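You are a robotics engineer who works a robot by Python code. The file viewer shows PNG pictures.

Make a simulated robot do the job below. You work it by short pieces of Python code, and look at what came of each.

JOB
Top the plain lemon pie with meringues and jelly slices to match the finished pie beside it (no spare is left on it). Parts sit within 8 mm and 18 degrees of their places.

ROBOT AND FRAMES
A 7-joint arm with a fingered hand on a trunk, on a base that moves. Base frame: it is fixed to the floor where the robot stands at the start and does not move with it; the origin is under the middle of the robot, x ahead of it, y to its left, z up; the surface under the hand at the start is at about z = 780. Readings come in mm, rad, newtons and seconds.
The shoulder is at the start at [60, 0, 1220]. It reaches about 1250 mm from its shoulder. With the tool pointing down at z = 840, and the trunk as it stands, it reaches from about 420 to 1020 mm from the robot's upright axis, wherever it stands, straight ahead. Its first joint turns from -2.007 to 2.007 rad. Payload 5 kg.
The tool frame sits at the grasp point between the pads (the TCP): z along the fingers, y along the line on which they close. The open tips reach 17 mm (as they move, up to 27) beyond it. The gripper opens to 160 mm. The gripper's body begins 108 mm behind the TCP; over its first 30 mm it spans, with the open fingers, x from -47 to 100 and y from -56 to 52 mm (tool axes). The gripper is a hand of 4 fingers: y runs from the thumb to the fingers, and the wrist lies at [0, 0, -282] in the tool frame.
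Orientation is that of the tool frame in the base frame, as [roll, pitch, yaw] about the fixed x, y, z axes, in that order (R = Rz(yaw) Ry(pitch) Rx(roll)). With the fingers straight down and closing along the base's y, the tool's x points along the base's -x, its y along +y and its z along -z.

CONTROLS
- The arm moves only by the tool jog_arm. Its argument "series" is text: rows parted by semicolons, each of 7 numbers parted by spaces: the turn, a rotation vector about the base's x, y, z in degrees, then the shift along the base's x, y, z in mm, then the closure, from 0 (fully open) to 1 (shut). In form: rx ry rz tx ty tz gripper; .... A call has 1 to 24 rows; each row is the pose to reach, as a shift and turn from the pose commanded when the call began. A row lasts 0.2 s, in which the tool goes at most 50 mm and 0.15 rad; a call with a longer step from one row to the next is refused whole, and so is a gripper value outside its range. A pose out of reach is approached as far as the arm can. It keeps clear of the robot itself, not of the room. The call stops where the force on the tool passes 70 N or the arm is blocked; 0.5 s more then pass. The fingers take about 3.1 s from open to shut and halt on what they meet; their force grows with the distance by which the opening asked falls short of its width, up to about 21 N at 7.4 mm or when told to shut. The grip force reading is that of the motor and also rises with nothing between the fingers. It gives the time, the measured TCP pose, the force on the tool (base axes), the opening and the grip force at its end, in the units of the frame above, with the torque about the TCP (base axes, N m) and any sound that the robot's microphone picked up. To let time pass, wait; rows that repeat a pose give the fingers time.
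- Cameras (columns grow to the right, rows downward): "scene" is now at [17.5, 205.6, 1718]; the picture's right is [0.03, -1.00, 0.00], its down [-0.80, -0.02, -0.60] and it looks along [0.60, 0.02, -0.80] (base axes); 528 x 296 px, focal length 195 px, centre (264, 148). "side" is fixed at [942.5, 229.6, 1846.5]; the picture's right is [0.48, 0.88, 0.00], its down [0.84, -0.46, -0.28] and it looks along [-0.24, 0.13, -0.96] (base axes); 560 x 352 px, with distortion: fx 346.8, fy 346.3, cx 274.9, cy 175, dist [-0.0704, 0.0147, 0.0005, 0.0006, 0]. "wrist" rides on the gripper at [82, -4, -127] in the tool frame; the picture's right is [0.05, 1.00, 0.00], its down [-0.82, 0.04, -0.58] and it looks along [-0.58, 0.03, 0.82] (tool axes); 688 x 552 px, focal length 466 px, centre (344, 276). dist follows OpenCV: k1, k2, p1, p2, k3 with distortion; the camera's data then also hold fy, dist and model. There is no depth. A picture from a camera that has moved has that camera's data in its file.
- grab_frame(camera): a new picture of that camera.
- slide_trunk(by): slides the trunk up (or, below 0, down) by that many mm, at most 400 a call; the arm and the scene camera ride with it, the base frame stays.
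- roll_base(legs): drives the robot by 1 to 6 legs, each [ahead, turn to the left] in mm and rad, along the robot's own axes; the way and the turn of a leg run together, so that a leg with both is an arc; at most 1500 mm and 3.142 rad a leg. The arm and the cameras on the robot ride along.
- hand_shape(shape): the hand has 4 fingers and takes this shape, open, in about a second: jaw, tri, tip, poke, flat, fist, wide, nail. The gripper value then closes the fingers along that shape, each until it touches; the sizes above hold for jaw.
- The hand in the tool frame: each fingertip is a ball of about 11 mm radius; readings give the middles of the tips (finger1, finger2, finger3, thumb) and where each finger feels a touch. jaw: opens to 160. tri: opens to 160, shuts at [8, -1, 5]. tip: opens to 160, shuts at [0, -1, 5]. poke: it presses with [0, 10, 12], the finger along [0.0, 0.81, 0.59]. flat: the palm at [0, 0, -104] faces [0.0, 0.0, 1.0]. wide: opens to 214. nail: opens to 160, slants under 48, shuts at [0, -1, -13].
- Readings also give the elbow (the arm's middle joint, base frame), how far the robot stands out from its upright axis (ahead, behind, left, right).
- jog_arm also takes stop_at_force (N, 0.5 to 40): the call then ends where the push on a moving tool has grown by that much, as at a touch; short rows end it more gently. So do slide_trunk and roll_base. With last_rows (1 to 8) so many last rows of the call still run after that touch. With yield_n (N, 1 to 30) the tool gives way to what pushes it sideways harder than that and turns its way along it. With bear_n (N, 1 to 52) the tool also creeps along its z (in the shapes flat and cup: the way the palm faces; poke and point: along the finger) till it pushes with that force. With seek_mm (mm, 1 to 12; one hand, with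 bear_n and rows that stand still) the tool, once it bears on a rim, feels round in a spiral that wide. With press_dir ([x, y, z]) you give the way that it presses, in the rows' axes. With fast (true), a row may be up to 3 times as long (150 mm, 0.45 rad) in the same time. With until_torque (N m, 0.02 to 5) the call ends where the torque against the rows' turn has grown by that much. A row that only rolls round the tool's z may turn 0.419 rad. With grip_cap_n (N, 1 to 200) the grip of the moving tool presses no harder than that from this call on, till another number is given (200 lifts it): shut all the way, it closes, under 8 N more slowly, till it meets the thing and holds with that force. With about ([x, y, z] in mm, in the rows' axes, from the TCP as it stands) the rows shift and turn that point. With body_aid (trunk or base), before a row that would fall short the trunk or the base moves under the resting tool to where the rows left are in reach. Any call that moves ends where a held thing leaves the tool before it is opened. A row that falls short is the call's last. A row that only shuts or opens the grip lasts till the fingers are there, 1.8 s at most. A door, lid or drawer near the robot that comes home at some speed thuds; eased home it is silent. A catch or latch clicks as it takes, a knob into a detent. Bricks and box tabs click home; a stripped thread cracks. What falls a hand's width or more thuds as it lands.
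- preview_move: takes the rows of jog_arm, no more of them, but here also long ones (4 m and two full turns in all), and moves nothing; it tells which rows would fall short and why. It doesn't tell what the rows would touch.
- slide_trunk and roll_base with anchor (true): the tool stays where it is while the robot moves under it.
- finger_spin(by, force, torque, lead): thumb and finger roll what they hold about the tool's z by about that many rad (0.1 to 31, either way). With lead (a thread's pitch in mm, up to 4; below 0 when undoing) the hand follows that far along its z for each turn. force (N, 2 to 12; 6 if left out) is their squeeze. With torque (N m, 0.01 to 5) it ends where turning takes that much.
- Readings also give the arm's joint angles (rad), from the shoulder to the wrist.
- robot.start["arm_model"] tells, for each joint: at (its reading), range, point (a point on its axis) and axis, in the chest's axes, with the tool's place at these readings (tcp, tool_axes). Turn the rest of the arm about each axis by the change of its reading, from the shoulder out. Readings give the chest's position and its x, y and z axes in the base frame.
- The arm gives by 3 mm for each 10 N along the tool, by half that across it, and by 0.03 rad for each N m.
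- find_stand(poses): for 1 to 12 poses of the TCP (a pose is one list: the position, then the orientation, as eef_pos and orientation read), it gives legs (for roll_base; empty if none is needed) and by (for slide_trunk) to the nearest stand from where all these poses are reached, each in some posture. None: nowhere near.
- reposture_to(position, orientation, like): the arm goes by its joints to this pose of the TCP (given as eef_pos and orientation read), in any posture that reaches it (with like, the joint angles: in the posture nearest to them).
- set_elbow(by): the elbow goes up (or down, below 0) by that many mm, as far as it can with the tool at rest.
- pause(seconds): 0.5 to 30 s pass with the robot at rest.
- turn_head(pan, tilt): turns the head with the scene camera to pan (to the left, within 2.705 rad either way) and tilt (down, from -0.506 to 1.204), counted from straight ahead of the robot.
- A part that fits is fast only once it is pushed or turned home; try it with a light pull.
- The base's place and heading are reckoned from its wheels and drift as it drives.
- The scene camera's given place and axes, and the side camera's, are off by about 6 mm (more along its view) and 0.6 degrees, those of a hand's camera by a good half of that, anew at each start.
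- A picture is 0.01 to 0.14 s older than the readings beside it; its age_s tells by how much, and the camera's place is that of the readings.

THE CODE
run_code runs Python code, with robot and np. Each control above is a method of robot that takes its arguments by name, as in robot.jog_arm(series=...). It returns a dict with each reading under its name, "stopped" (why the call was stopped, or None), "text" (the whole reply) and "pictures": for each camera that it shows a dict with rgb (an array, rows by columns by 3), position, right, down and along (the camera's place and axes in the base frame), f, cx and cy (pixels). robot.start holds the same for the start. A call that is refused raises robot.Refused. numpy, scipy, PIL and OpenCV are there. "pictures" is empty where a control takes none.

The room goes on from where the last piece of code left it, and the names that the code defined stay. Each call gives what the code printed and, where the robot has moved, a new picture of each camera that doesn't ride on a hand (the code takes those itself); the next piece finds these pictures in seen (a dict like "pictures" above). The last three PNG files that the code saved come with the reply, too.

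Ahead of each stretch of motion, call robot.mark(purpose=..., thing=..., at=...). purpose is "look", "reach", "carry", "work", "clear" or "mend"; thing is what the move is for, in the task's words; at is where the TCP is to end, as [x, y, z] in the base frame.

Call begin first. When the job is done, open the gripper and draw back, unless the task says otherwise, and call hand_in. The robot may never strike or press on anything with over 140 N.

Request:
begin()

```text
The code runs in /workdir/runs/start0.
time: 0.0
eef_pos: [496.8, 400.0, 1088.7]
orientation: [-3.142, 0.0, 3.14]
ft_force: [-0.5, -0.5, -0.6]
ft_torque: [0.01, -0.01, 0.0]
width: 160.1
grasp_force: 0.1
shape: jaw
fingertips: [[30.5, 90.0, 7.1], [0.3, 89.5, 6.4], [-29.6, 90.7, 6.9], [0.3, -91.8, 3.8]]
joint angles: [-0.414, 0.428, 0.401, 1.948, -0.227, 0.81, -0.632]
elbow: [277.4, 113.0, 1657.9]
trunk travel left (down, up): [-575.0, 415.0]
robot x, y, heading: [1.6, -1.6, -0.004]
stands out: [564.0, 310.0, 503.0, 350.0]
chest position: [-0.5, 0.5, 1220.0]
chest axes: [[1.0, 0.0, -0.0001], [0.0, 1.0, -0.0002], [0.0001, 0.0002, 1.0]]
head pan, tilt: [0.028, 0.929]
at 0 s; pictures: scene, side
```

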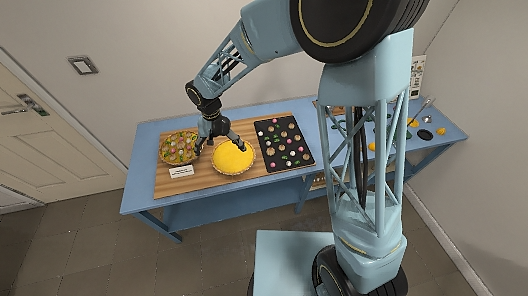

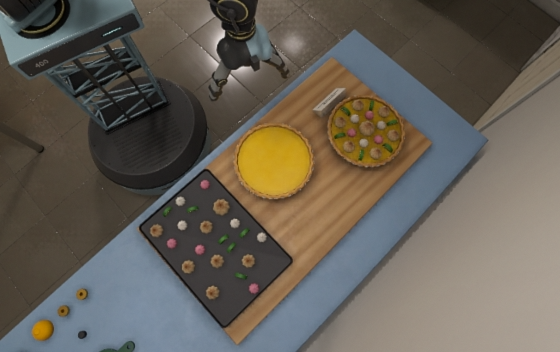

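```python
from PIL import Image
import cv2, json
print(robot.start.keys())
for k,v in robot.start['pictures'].items():
    print(k,{a:(b if a!='rgb' else b.shape) for a,b in v.items()})
print(robot.start['arm_model'])
w=robot.grab_frame(camera='wrist')
print(w['text'])
W0=w['pictures']['wrist']
print({a:(b if a!='rgb' else b.shape) for a,b in W0.items()})
Image.fromarray(W0['rgb']).save('w0.png')
S0=robot.start['pictures']['side']; C0=robot.start['pictures']['scene']
Image.fromarray(S0['rgb'][50:350,120:450]).resize((1320,1200),Image.BICUBIC).save('s0.png')
Image.fromarray(C0['rgb'][100:210,140:330]).resize((1330,770),Image.BICUBIC).save('c0.png')
```

```text
dict_keys(['stopped', 'text', 'time', 'eef_pos', 'orientation', 'ft_force', 'ft_torque', 'width', 'grasp_force', 'shape', 'fingertips', 'joint angles', 'elbow', 'trunk travel left (down, up)', 'robot x, y, heading', 'stands out', 'chest position', 'chest axes', 'head pan, tilt', 'pictures', 'arm_model'])
scene {'position': array([  17.5,  205.6, 1718. ]), 'right': array([ 2.720e-02, -9.996e-01,  2.000e-04]), 'down': array([-0.8008, -0.0219, -0.5985]), 'along': array([ 0.5983,  0.0161, -0.8011]), 'f': 195.3, 'cx': 264.0, 'cy': 148.0, 'age_s': 0.033, 'rgb': (296, 528, 3)}
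wrist {'position': array([ 415.5,  396.2, 1216.3]), 'right': array([-5.120e-02,  9.987e-01, -3.000e-04]), 'down': array([0.8152, 0.042 , 0.5778]), 'along': array([ 0.577 ,  0.0292, -0.8162]), 'f': 465.5, 'cx': 344.0, 'cy': 276.0, 'age_s': 0.021, 'rgb': (552, 688, 3)}
side {'position': array([ 942.5,  229.6, 1846.5]), 'right': array([0.4783, 0.8782, 0.    ]), 'down': array([ 0.8433, -0.4594, -0.2788]), 'along': array([-0.2449,  0.1334, -0.9603]), 'f': 346.8, 'cx': 274.9, 'cy': 175.0, 'fy': 346.3, 'dist': array([-0.0704,  0.0147,  0.0005,  0.0006,  0.    ]), 'model': 'radial', 'age_s': 0.124, 'rgb': (352, 560, 3)}
{'at': [-0.41294, 0.42761, 0.40212, 1.94831, -0.22619, 0.80896, -0.63094], 'range': [[-1.95477, 1.95477], [-0.31416, 2.70526], [-2.56563, 2.56563], [0.03491, 2.56563], [-2.86234, 2.86234], [-2.00713, 2.00713], [-3.00197, 3.00197]], 'point': [[59.9, -0.2, -99.9], [59.9, -0.3, 0.1], [116.8, 24.6, 136.4], [275.9, 112.8, 437.9], [363.8, 216.7, 366.6], [497.6, 399.8, 150.4], [497.6, 399.8, 80.4]], 'axis': [[0.0001, 0.0002, -1.0], [-0.4014, 0.9159, 0.0002], [0.3798, 0.1663, 0.91], [-0.6956, 0.6999, 0.1624], [0.427, 0.5845, -0.69], [-0.8075, 0.5899, 0.0001], [0.0001, 0.0003, -1.0]], 'slides': [False, False, False, False, False, False, False], 'tcp': [497.6, 399.9, -131.3], 'tool_axes': [[-1.0, 0.0, -0.0001], [0.0, 1.0, 0.0003], [0.0001, 0.0003, -1.0]]}
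taken
{'position': array([ 415.5,  396.2, 1216.3]), 'right': array([-5.120e-02,  9.987e-01, -3.000e-04]), 'down': array([0.8152, 0.042 , 0.5778]), 'along': array([ 0.577 ,  0.0292, -0.8162]), 'f': 465.5, 'cx': 344.0, 'cy': 276.0, 'age_s': 0.021, 'rgb': (552, 688, 3)}
at 0 s; pictures: w0.png, s0.png, c0.png
```

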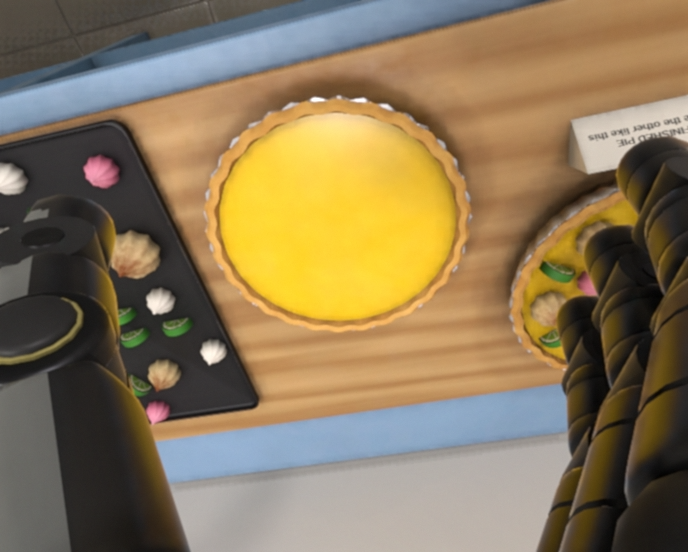

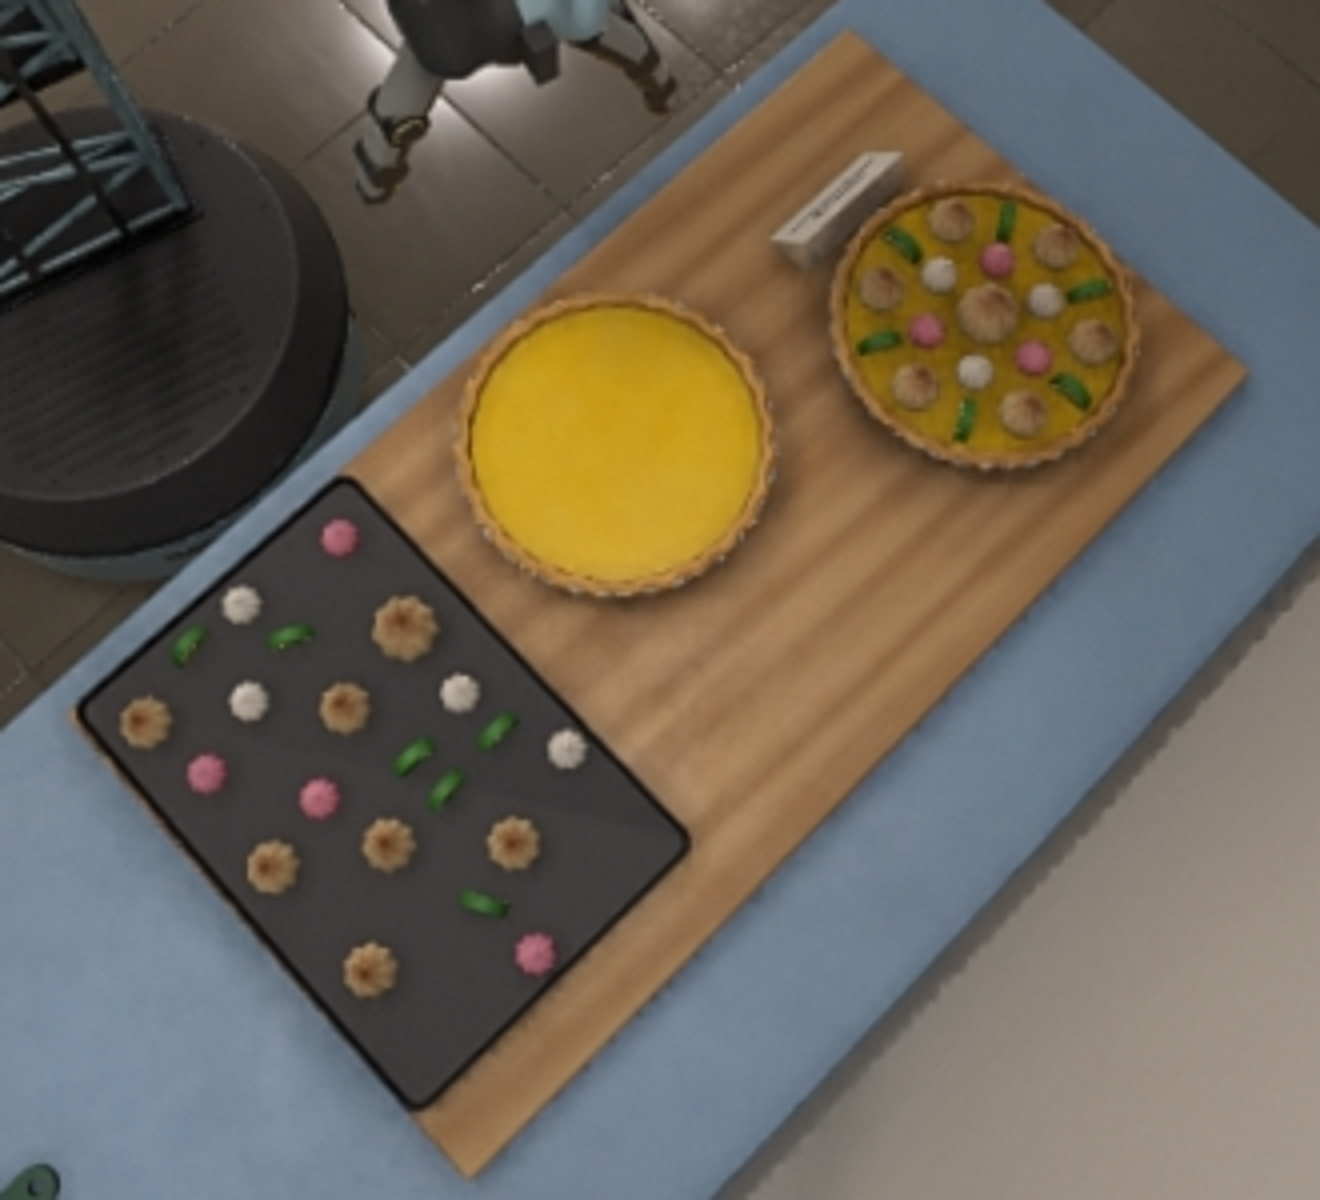

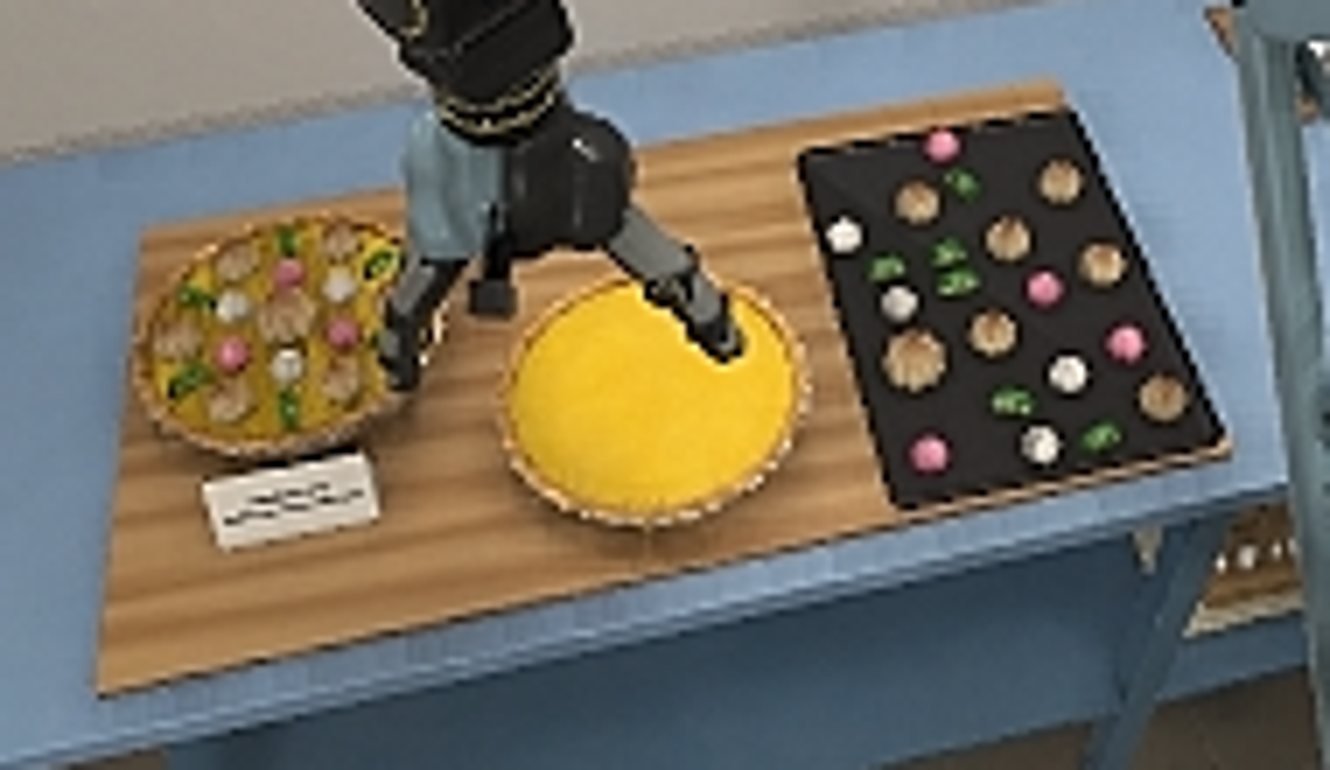

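```python
from scipy.spatial.transform import Rotation as Rot
from scipy import ndimage as ndi, optimize as opt
np.set_printoptions(precision=2,suppress=True,linewidth=160)
def ray(c,u,v):
    x=(u-c['cx'])/c['f']; y=(v-c['cy'])/c.get('fy',c['f'])
    if 'dist' in c:
        K=np.array([[c['f'],0,c['cx']],[0,c['fy'],c['cy']],[0,0,1.]])
        x,y=cv2.undistortPoints(np.array([[[u,v]]],float),K,np.array(c['dist']))[0,0]
    d=c['right']*x+c['down']*y+c['along']
    return d/np.linalg.norm(d)
def onz(c,u,v,z):
    d=ray(c,u,v); return c['position']+d*(z-c['position'][2])/d[2]
def proj(c,P):
    P=np.asarray(P,float); q=P-c['position']
    X=q@c['right'];Y=q@c['down'];Z=q@c['along']
    x=X/Z;y=Y/Z
    if 'dist' in c:
        k1,k2,p1,p2,k3=c['dist']; r2=x*x+y*y; s=1+k1*r2+k2*r2**2+k3*r2**3
        x,y=x*s+2*p1*x*y+p2*(r2+2*x*x), y*s+p1*(r2+2*y*y)+2*p2*x*y
    return np.stack([c['cx']+c['f']*x,c['cy']+c.get('fy',c['f'])*y],-1)
def tri(obs):
    A=np.zeros((3,3));b=np.zeros(3)
    for c,u,v in obs:
        d=ray(c,u,v);M=np.eye(3)-np.outer(d,d);A+=M;b+=M@c['position']
    P=np.linalg.solve(A,b)
    return P,[np.round(proj(c,P)-[u,v],1) for c,u,v in obs]
def ortho(c,z,x0,x1,y0,y1,s=3):
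    # rows: x decreasing downward ; cols: y decreasing rightward
    xs=np.arange(x1,x0,-1/s);ys=np.arange(y1,y0,-1/s)
    X,Y=np.meshgrid(xs,ys,indexing='ij')
    uv=proj(c,np.stack([X,Y,np.full_like(X,z)],-1)).astype(np.float32)
    return cv2.remap(c['rgb'],uv[...,0],uv[...,1],cv2.INTER_CUBIC)
def s4(u,v): return (120+(u+.5)/4-.5,50+(v+.5)/4-.5)
def c7(u,v): return (140+(u+.5)/7-.5,100+(v+.5)/7-.5)
pts={'pink1':((338,537),(930,454),(101,171)),'white1':((240,604),(1040,445),(8,179)),'large':((404,628),(914,360),(134,255)),
'white3':((459,692),(899,302),(160,301)),'white4':((567,748),(843,235),(213,351)),'med':((513,843),(917,202),(164,374)),'pink4':((535,954),(941,146),(157,411)),
'g':((497,730),(886,267),(177,327))}
for k,(a,b,c) in pts.items():
    print(k,tri([(S0,*s4(*a)),(C0,*c7(*b)),(W0,*c)]), tri([(S0,*s4(*a)),(W0,*c)]))
print(tri([(S0,*s4(615,443)),(C0,*c7(655,402)),(W0,338,216)]))
Image.fromarray(W0['rgb'][100:440,0:300]).resize((1200,1360),Image.BICUBIC).save('a.png')
Image.fromarray(W0['rgb'][80:400,480:688]).resize((832,1280),Image.BICUBIC).save('b.png')
Image.fromarray(ortho(S0,815,480,900,-100,800,1.6)).save('c.png')
```

```text
pink1 (array([596.56, 171.73, 797.12]), [array([ 1.8, -0.1]), array([ 0.5, -0.5]), array([-3.8, -5. ])]) (array([598.05, 170.88, 800.19]), [array([1.6, 0.1]), array([-5.7, -2.3])])
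white1 (array([608.54,  82.28, 797.47]), [array([ 2.1, -0.3]), array([ 0.8, -0.7]), array([-2.9, -5.5])]) (array([610.57,  80.47, 800.54]), [array([1.6, 0.3]), array([-6. , -2.3])])
large (array([686.85, 185.57, 801.16]), [array([ 1.8, -0.3]), array([ 0.4, -0.7]), array([-3.2, -5.2])]) (array([688.55, 185.01, 805.58]), [array([ 1.6, -0. ]), array([-5. , -1.6])])
white3 (array([750.19, 200.04, 798.2 ]), [array([ 1.7, -0.3]), array([ 0.2, -0.7]), array([-3.5, -4.7])]) (array([751.57, 199.98, 802.81]), [array([ 1.7, -0.1]), array([-4.7, -1.3])])
white4 (array([825.77, 251.75, 798.23]), [array([ 1.4, -0.5]), array([ 0.1, -0.8]), array([-3. , -4.6])]) (array([826.99, 251.74, 803.31]), [array([ 1.5, -0.3]), array([-3.9, -0.9])])
med (array([868.38, 184.93, 798.7 ]), [array([ 1.7, -0.7]), array([ 0.3, -0.9]), array([-2.8, -5. ])]) (array([869.92, 184.67, 804.32]), [array([ 1.7, -0.2]), array([-4.2, -0.9])])
pink4 (array([945.19, 162.2 , 795.61]), [array([ 1.6, -0.9]), array([ 0.3, -1.1]), array([-2. , -5.3])]) (array([946.81, 161.83, 802.15]), [array([ 1.6, -0.3]), array([-3.6, -0.7])])
g (array([789.35, 212.44, 797.67]), [array([ 1.7, -0.4]), array([ 0.1, -0.7]), array([-3.8, -4.5])]) (array([790.55, 212.5 , 802.2 ]), [array([ 1.8, -0.2]), array([-4.7, -1.2])])
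(array([632.62, 397.04, 804.01]), [array([ 1.2, -0.4]), array([-0.1, -0.1]), array([-4.2, -1.7])])
at 0 s; pictures: a.png, b.png, c.png
```

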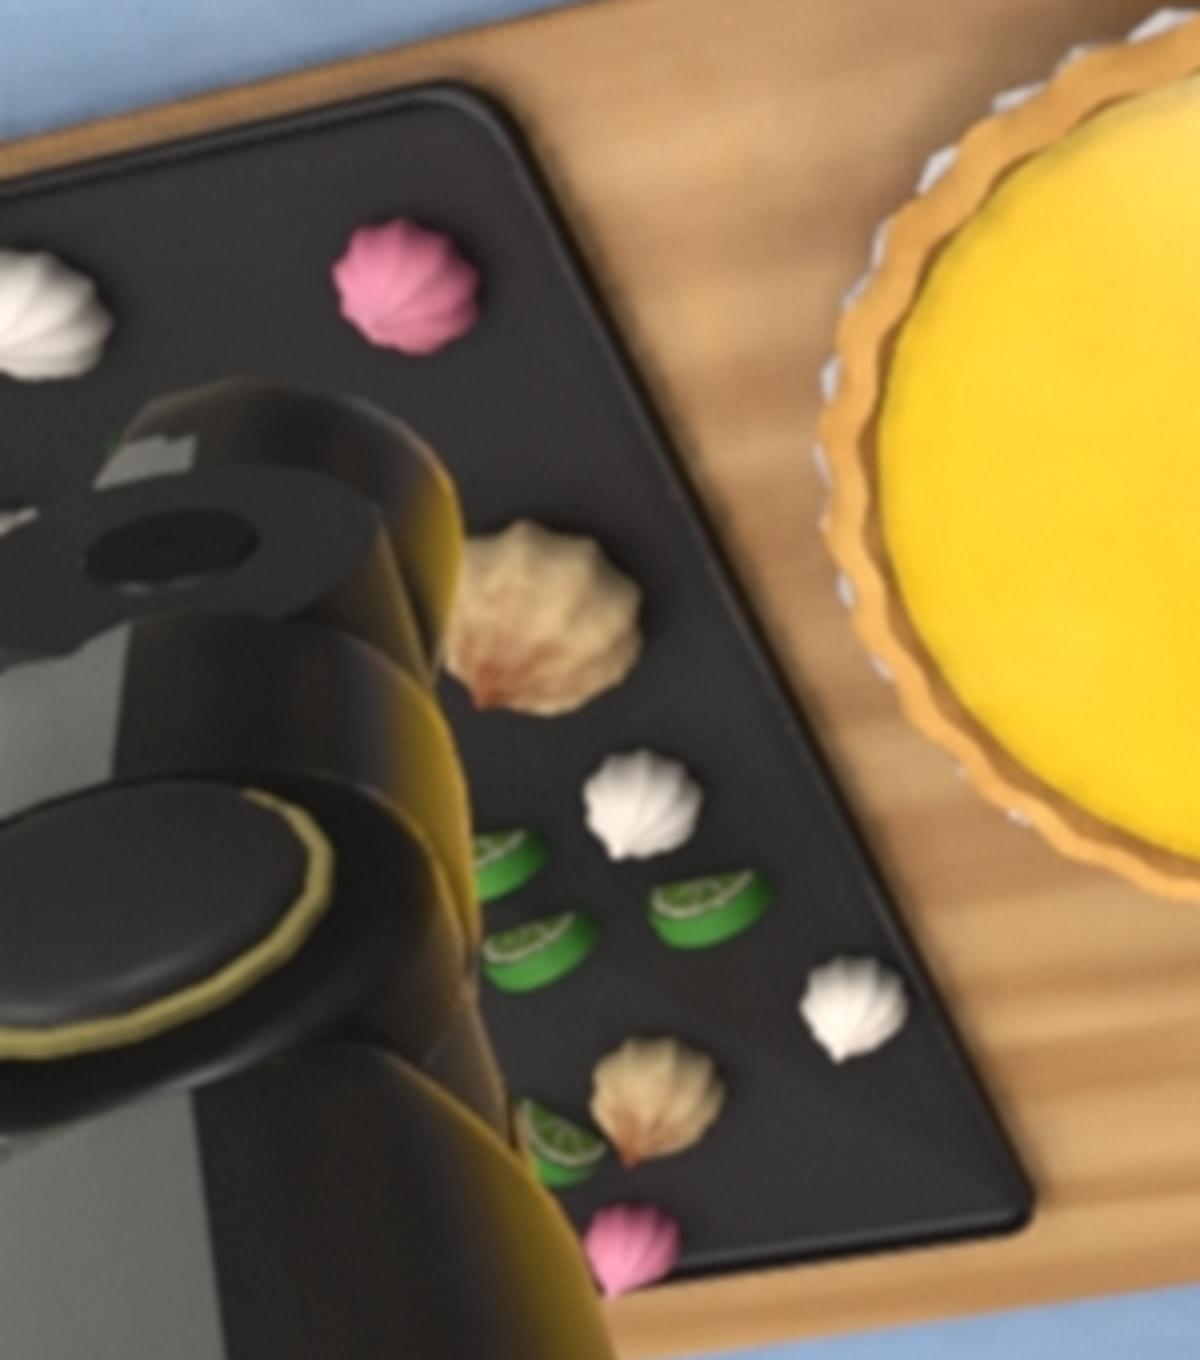

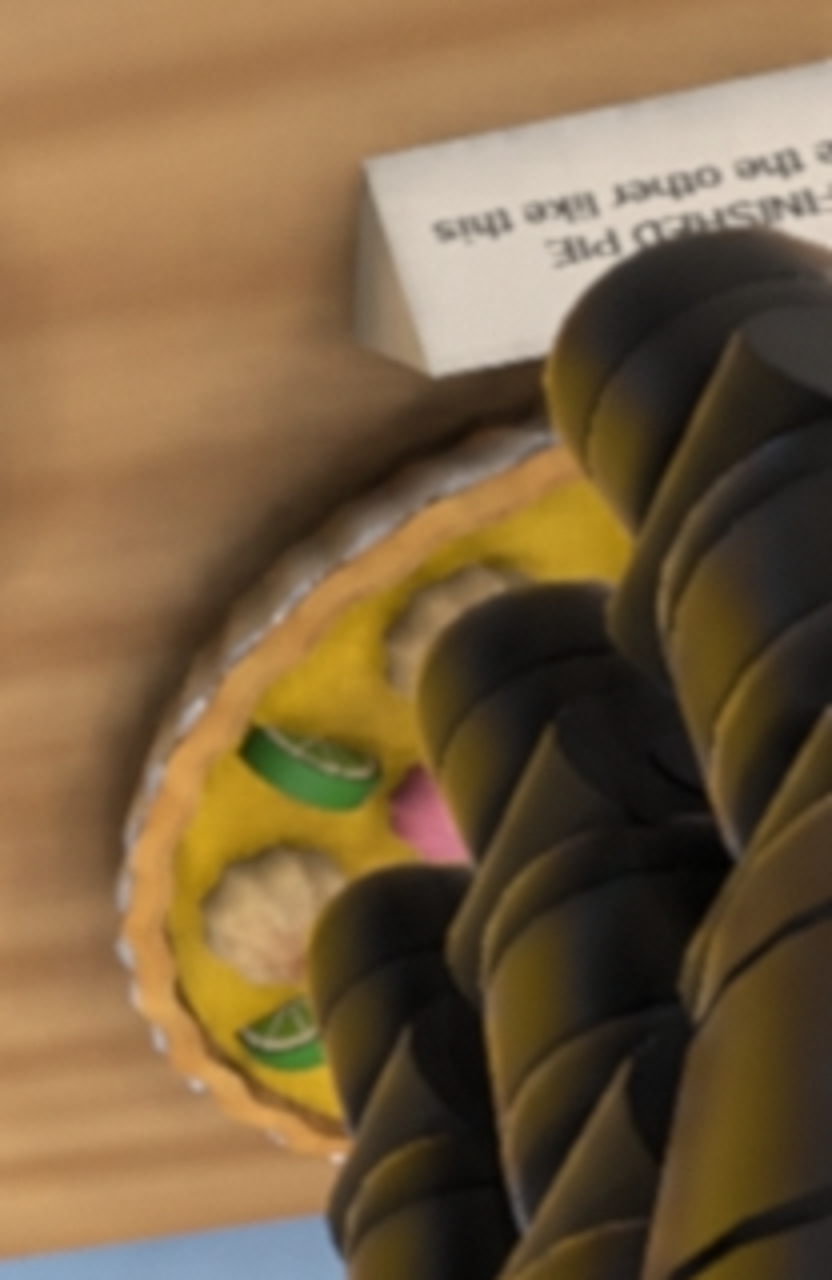

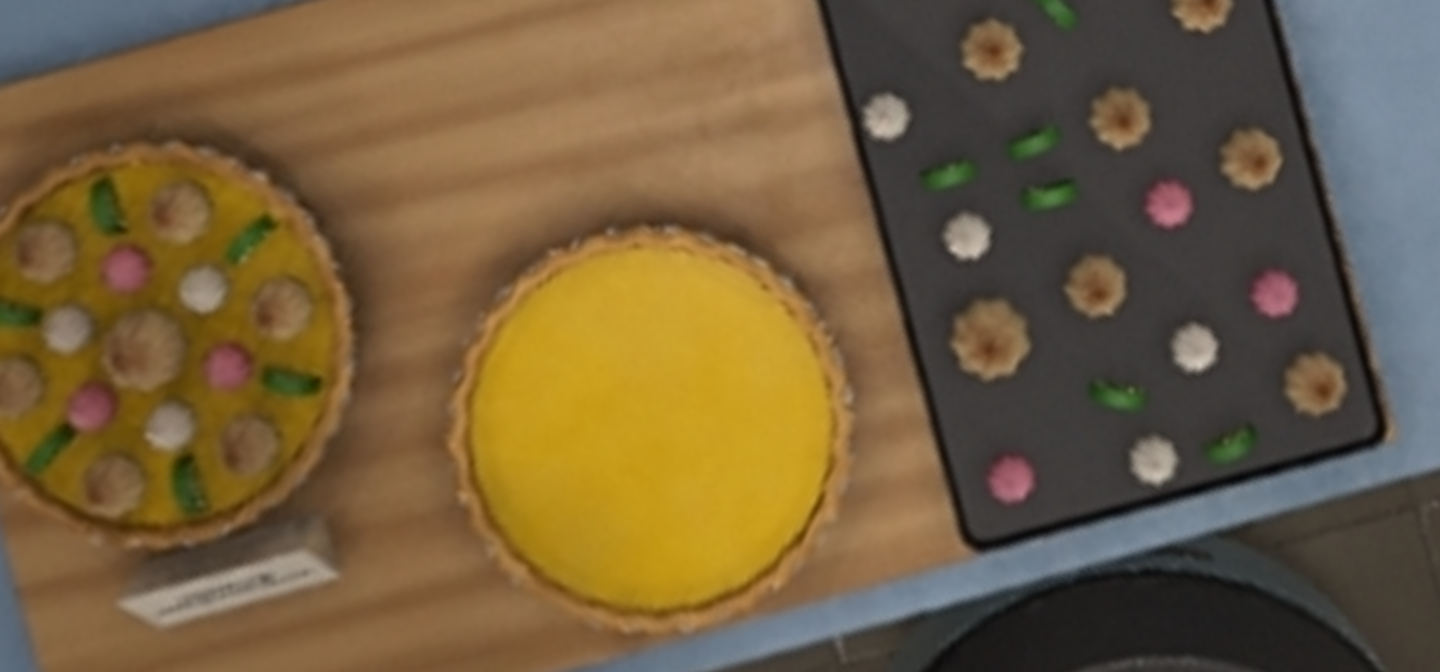

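```python
def avg(cam,n=6):
    ps=[robot.grab_frame(camera=cam)['pictures'][cam] for i in range(n)]
    c=dict(ps[-1]); c['rgb']=np.mean([p['rgb'].astype(float) for p in ps],0).round().astype(np.uint8); return c
S0=avg('side');C0=avg('scene')
o=ortho(S0,810,540,830,570,860,4)
Image.fromarray(o).save('a.png')
o=ortho(S0,795,520,1000,-110,310,2.5)
Image.fromarray(o).save('b.png')
Image.fromarray(C0['rgb'][122:172,152:208]).resize((1120,1000),Image.BICUBIC).save('c.png')
```

```text
at 0 s; pictures: a.png, b.png, c.png
```

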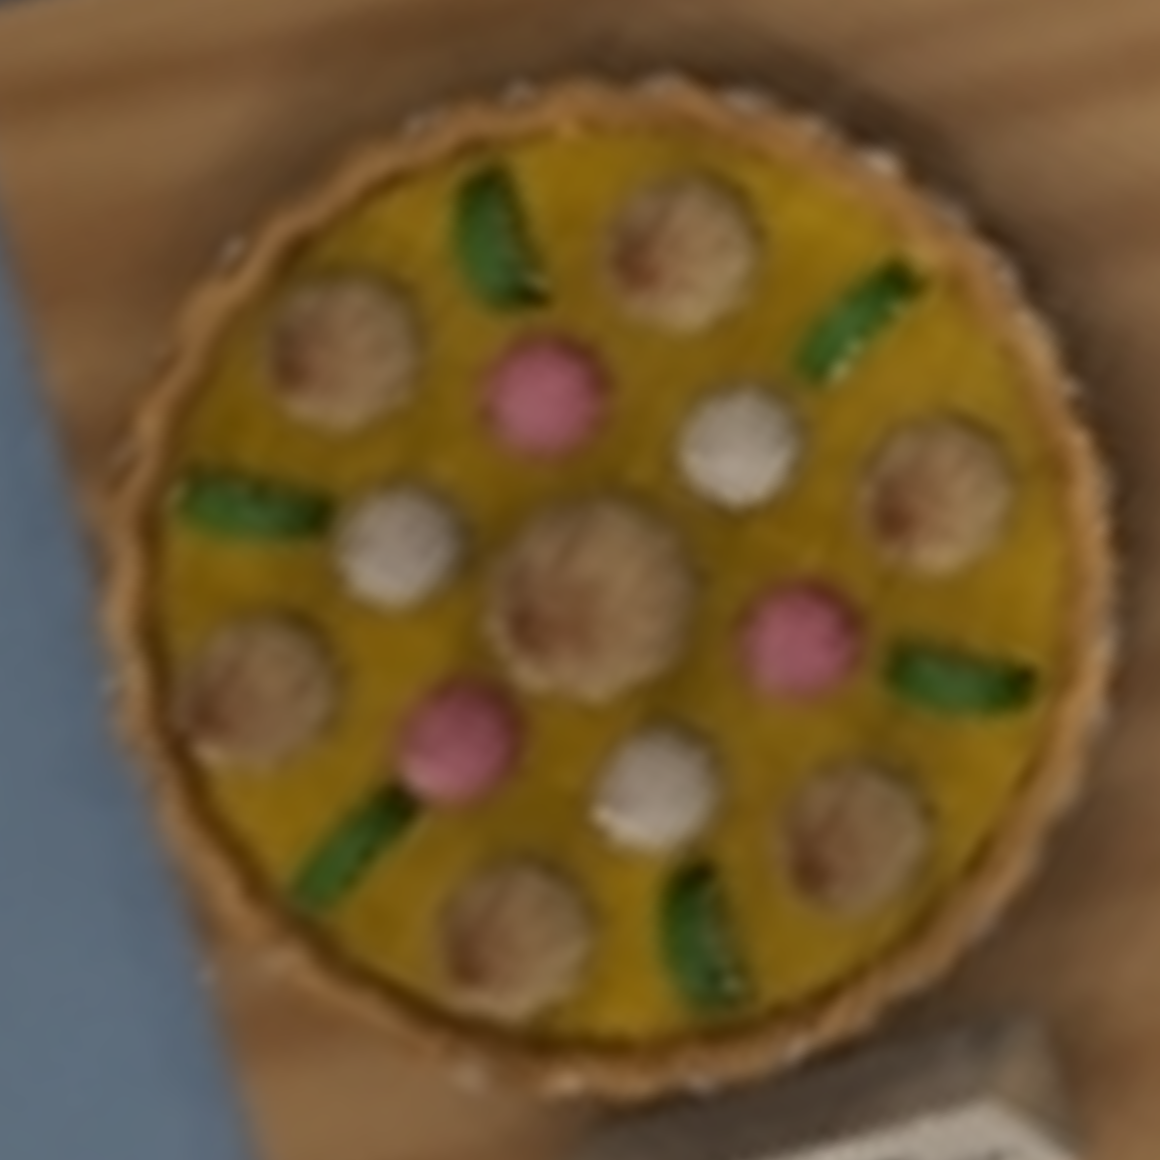

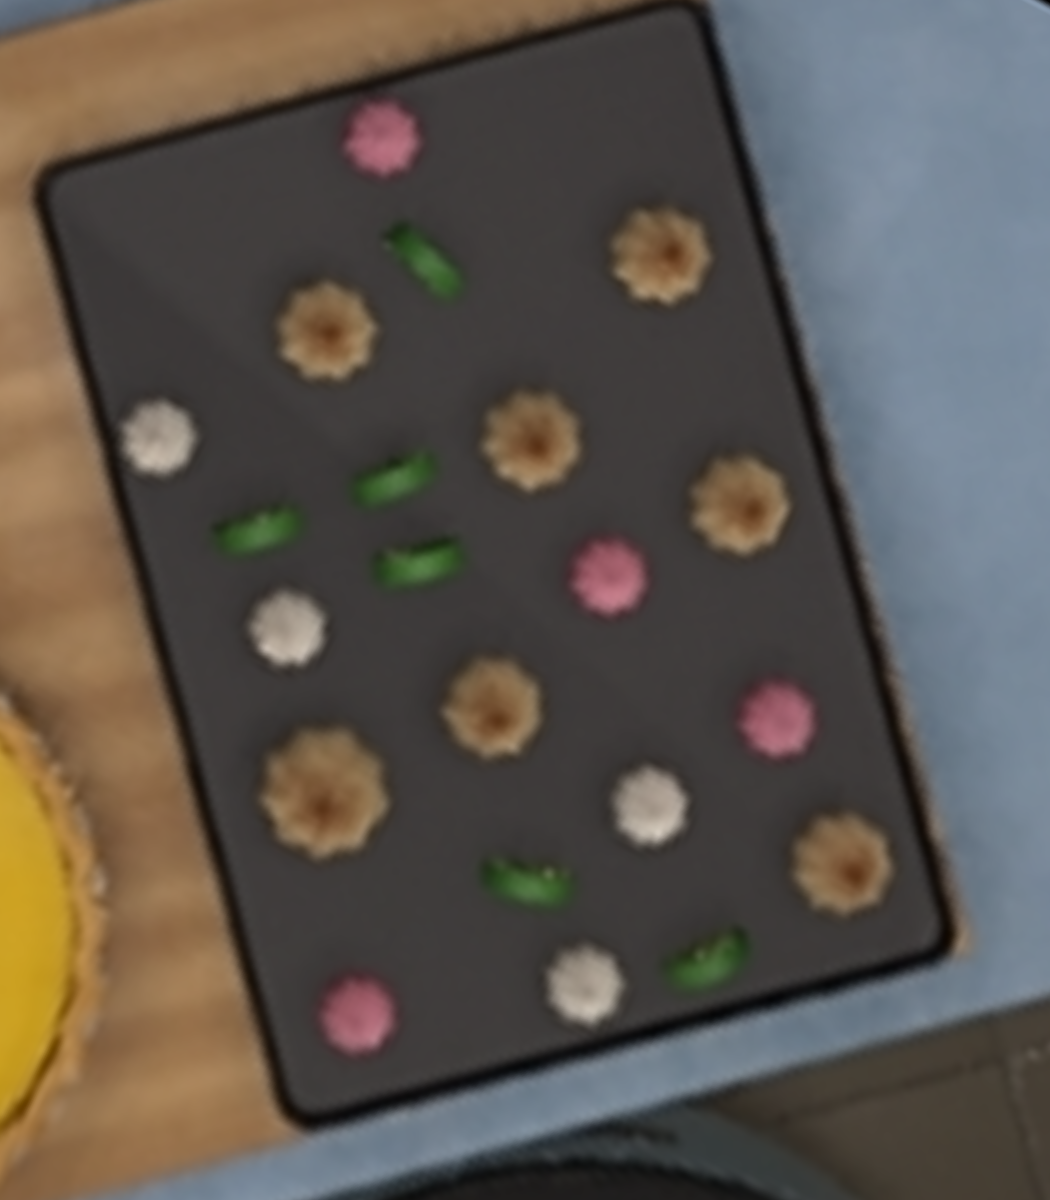

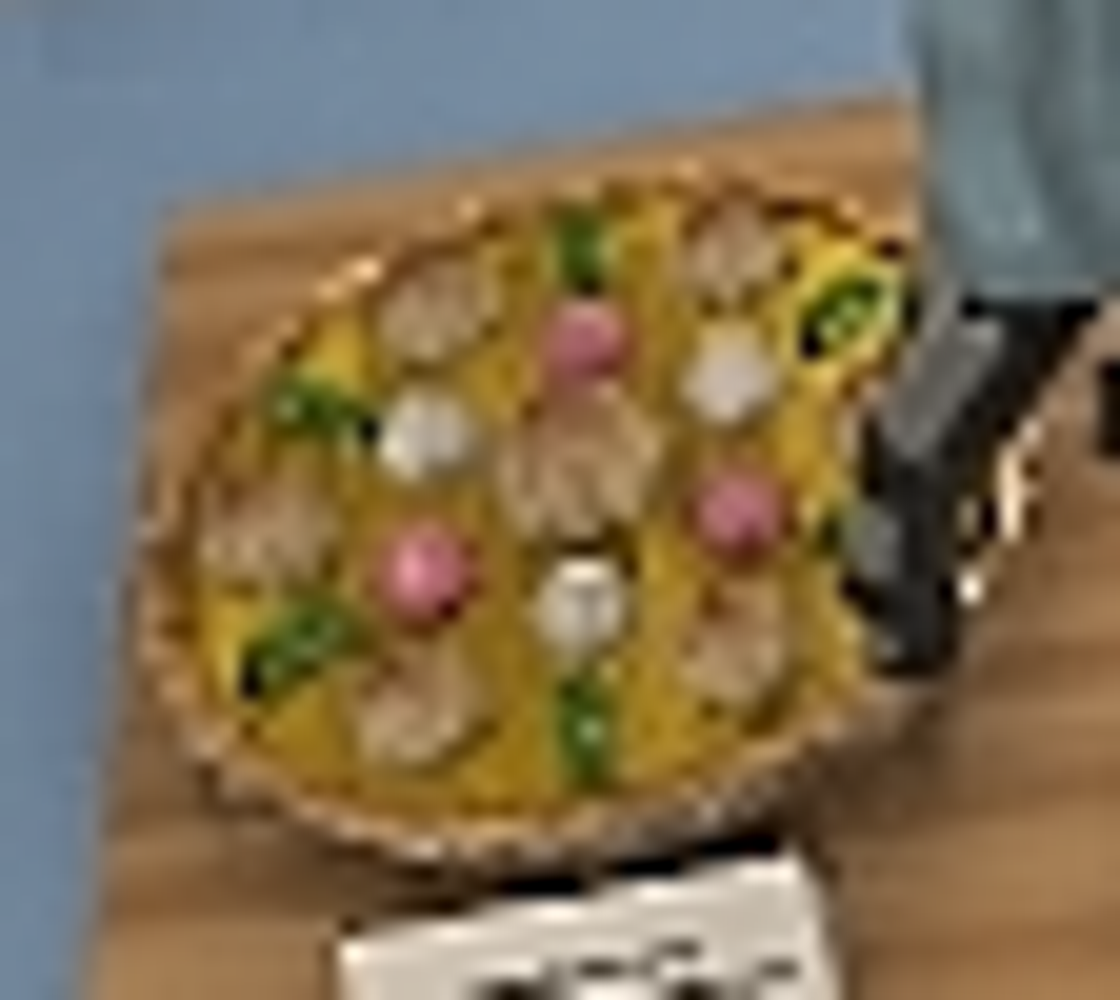

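```python
robot.mark(purpose='reach',thing='large meringue',at=[688,185,806])
r=robot.hand_shape(shape='tip')
print(r['text'])
W1=robot.grab_frame(camera='wrist')['pictures']['wrist']
Image.fromarray(W1['rgb']).save('a.png')
s=robot.grab_frame(camera='side')['pictures']['side']
Image.fromarray(s['rgb'][0:130,190:320]).resize((780,780),Image.BICUBIC).save('b.png')
s=robot.grab_frame(camera='scene')['pictures']['scene']
Image.fromarray(s['rgb'][90:180,170:270]).resize((900,810),Image.BICUBIC).save('c.png')
```

```text
time: 0.9
eef_pos: [496.9, 400.0, 1088.7]
orientation: [-3.142, 0.0, 3.14]
ft_force: [-0.1, 0.0, 0.3]
ft_torque: [0.0, -0.01, 0.04]
width: 160.1
grasp_force: 0.0
shape: tip
fingertips: [[30.0, 123.5, -13.3], [0.3, 89.5, 6.4], [-29.4, 122.4, -13.3], [-0.6, -93.1, 4.0]]
joint angles: [-0.414, 0.428, 0.401, 1.948, -0.227, 0.808, -0.632]
elbow: [277.4, 113.0, 1657.9]
trunk travel left (down, up): [-575.0, 415.0]
robot x, y, heading: [1.6, -1.6, -0.004]
stands out: [564.0, 310.0, 538.0, 350.0]
chest position: [-0.5, 0.5, 1220.0]
chest axes: [[1.0, 0.0, -0.0001], [0.0, 1.0, -0.0002], [0.0001, 0.0002, 1.0]]
head pan, tilt: [0.028, 0.929]
at 1 s; pictures: scene, side, a.png, b.png, c.png
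```

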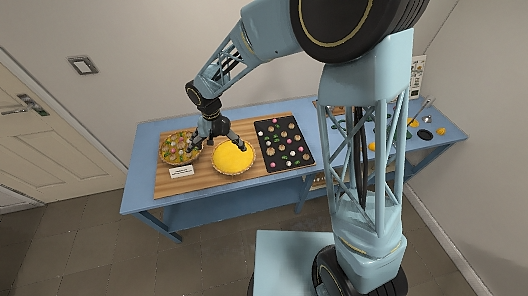

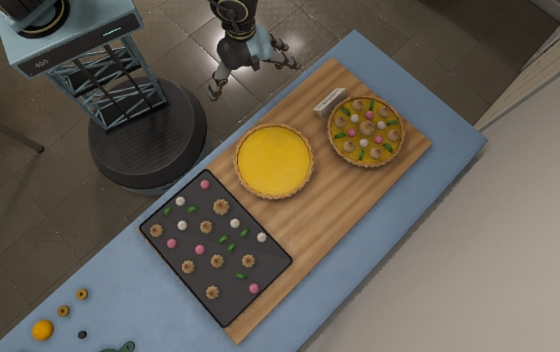

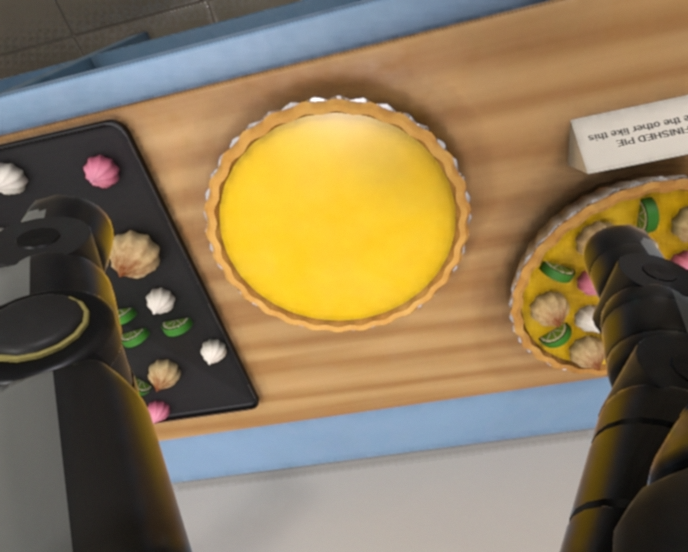

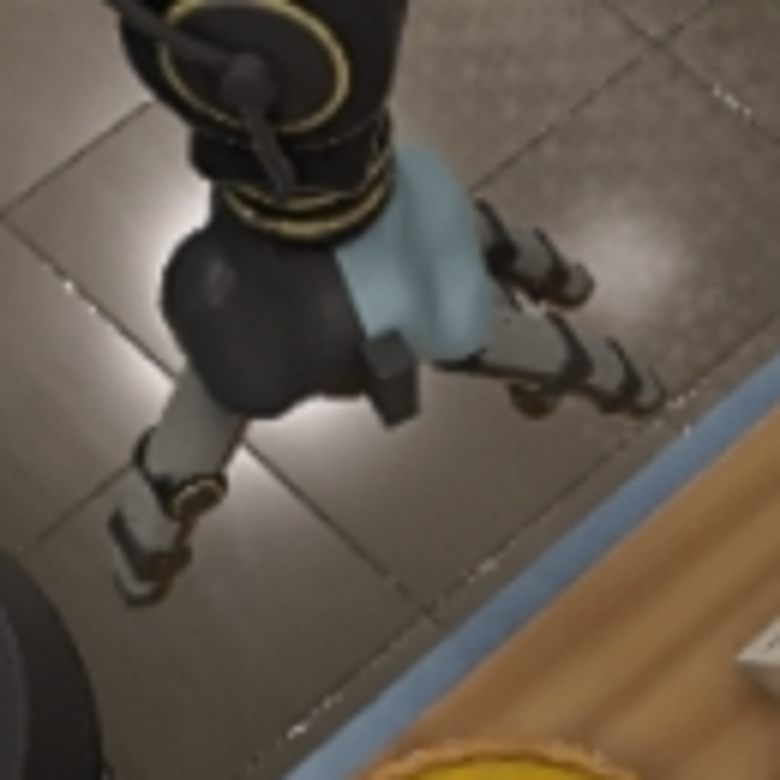

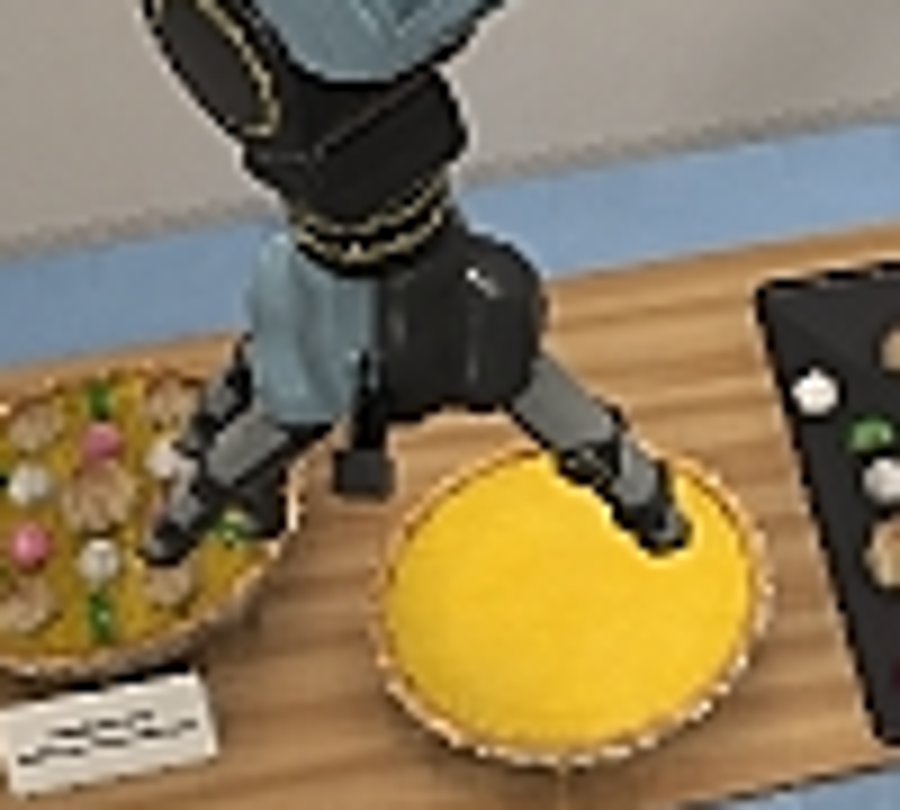

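```python
ST=r
def Rpsi(psi): return Rot.from_euler('z',psi,degrees=True)*Rot.from_matrix(np.diag([-1.,1,-1]))
def Rnow(st=None): return Rot.from_euler('xyz',(st or ST)['orientation'])
def psinow(st=None):
    y=Rnow(st).as_matrix()[:,1]; return np.degrees(np.arctan2(y[1],y[0]))-90
PSI=0.0; G=0.0
def brief(r):
    print('t',r['time'],'pos',r['eef_pos'],'ori',r['orientation'],'F',r['ft_force'],'w',r['width'],'gf',r['grasp_force'],'stop',r['stopped'])
    print('   tips',r['fingertips'],'q',r['joint angles'],[ (k,r[k]) for k in r if 'touch' in k or 'sound' in k])
def jog(rows,**kw):
    global ST
    s='; '.join(' '.join('%.3f'%v for v in row) for row in rows)
    ST=robot.jog_arm(series=s,**kw); brief(ST); return ST
def mkrows(P,PS,GS):
    p0=np.array(ST['eef_pos']); R0=Rnow(); rows=[]
    for p,ps,g in zip(P,PS,GS):
        rv=(Rpsi(ps)*R0.inv()).as_rotvec(degrees=True)
        rows.append([*rv,*(np.array(p)-p0),g])
    return rows
def line(p,psi,g,n,ease=True,**kw):
    global PSI,G
    p0=np.array(ST['eef_pos']); t=np.arange(1,n+1)/n
    s=(0.5*t+0.5*(1-np.cos(np.pi*t))/2) if ease else t
    rows=mkrows([p0+(np.array(p)-p0)*a for a in s],[PSI+(psi-PSI)*a for a in s],[G+(g-G)*a for a in t])
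    PSI=psi;G=g
    return jog(rows,**kw)
VIEWS=[]
def wrist(name=None):
    c=robot.grab_frame(camera='wrist')['pictures']['wrist']
    c=dict(c); c['tcp']=np.array(ST['eef_pos']); c['R']=Rnow().as_matrix(); c['tips']=np.array(ST['fingertips'])
    VIEWS.append(c)
    if name: Image.fromarray(c['rgb']).save(name)
    print('view',len(VIEWS)-1)
    return c
wrist()
line([610,270,975],-27,0.45,8)
print(ST['text'])
wrist('a.png');
```

```text
view 0
t 3.0 pos [611.5, 269.7, 975.9] ori [3.139, 0.001, 2.672] F [0.4, 0.4, -0.2] w 94.5 gf 0.0 stop None
   tips [[30.6, 121.2, -11.8], [-0.2, 56.3, 5.6], [-30.0, 120.3, -12.0], [-0.3, -59.2, 3.6]] q [-0.284, 0.602, 0.215, 1.941, -0.209, 0.618, -0.468] []
time: 3.0
eef_pos: [611.5, 269.7, 975.9]
orientation: [3.139, 0.001, 2.672]
ft_force: [0.4, 0.4, -0.2]
ft_torque: [0.0, -0.02, 0.0]
width: 94.5
grasp_force: 0.0
shape: tip
fingertips: [[30.6, 121.2, -11.8], [-0.2, 56.3, 5.6], [-30.0, 120.3, -12.0], [-0.3, -59.2, 3.6]]
joint angles: [-0.284, 0.602, 0.215, 1.941, -0.209, 0.618, -0.468]
elbow: [362.5, 97.7, 1606.1]
joints allow a turn about the tool's z of: [4.538, -3.316]
trunk travel left (down, up): [-575.0, 415.0]
robot x, y, heading: [1.6, -1.6, -0.004]
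stands out: [710.0, 310.0, 410.0, 350.0]
chest position: [-0.7, 0.3, 1220.0]
chest axes: [[1.0, 0.0, 0.0001], [0.0, 1.0, -0.0001], [-0.0001, 0.0001, 1.0]]
head pan, tilt: [0.028, 0.929]
view 1
at 3 s; pictures: scene, side, a.png
```

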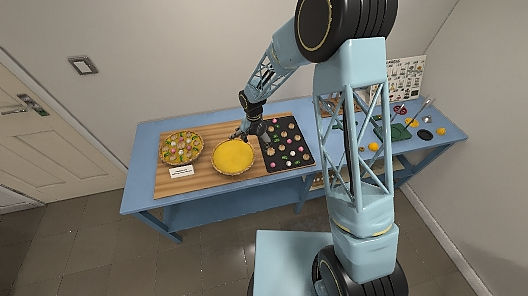

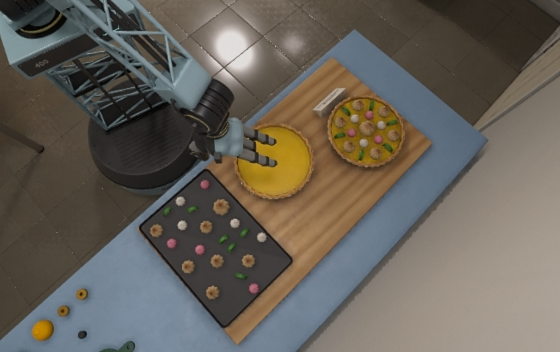

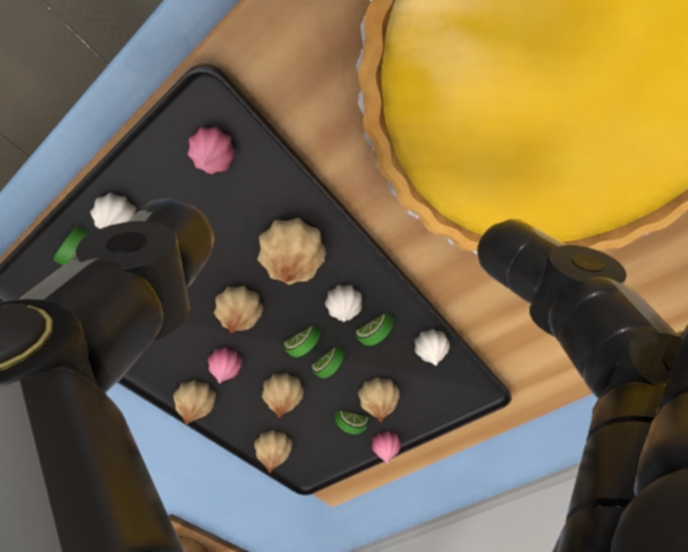

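```python
def crop(c,x0,y0,x1,y1,s,name):
    Image.fromarray(c['rgb'][y0:y1,x0:x1]).resize(((x1-x0)*s,(y1-y0)*s),Image.BICUBIC).save(name)
crop(VIEWS[1],160,200,520,500,4,'a.png')
def up(x0,y0,s): return lambda u,v:(x0+(u+.5)/s-.5,y0+(v+.5)/s-.5)
```

```text
at 3 s; pictures: a.png
```

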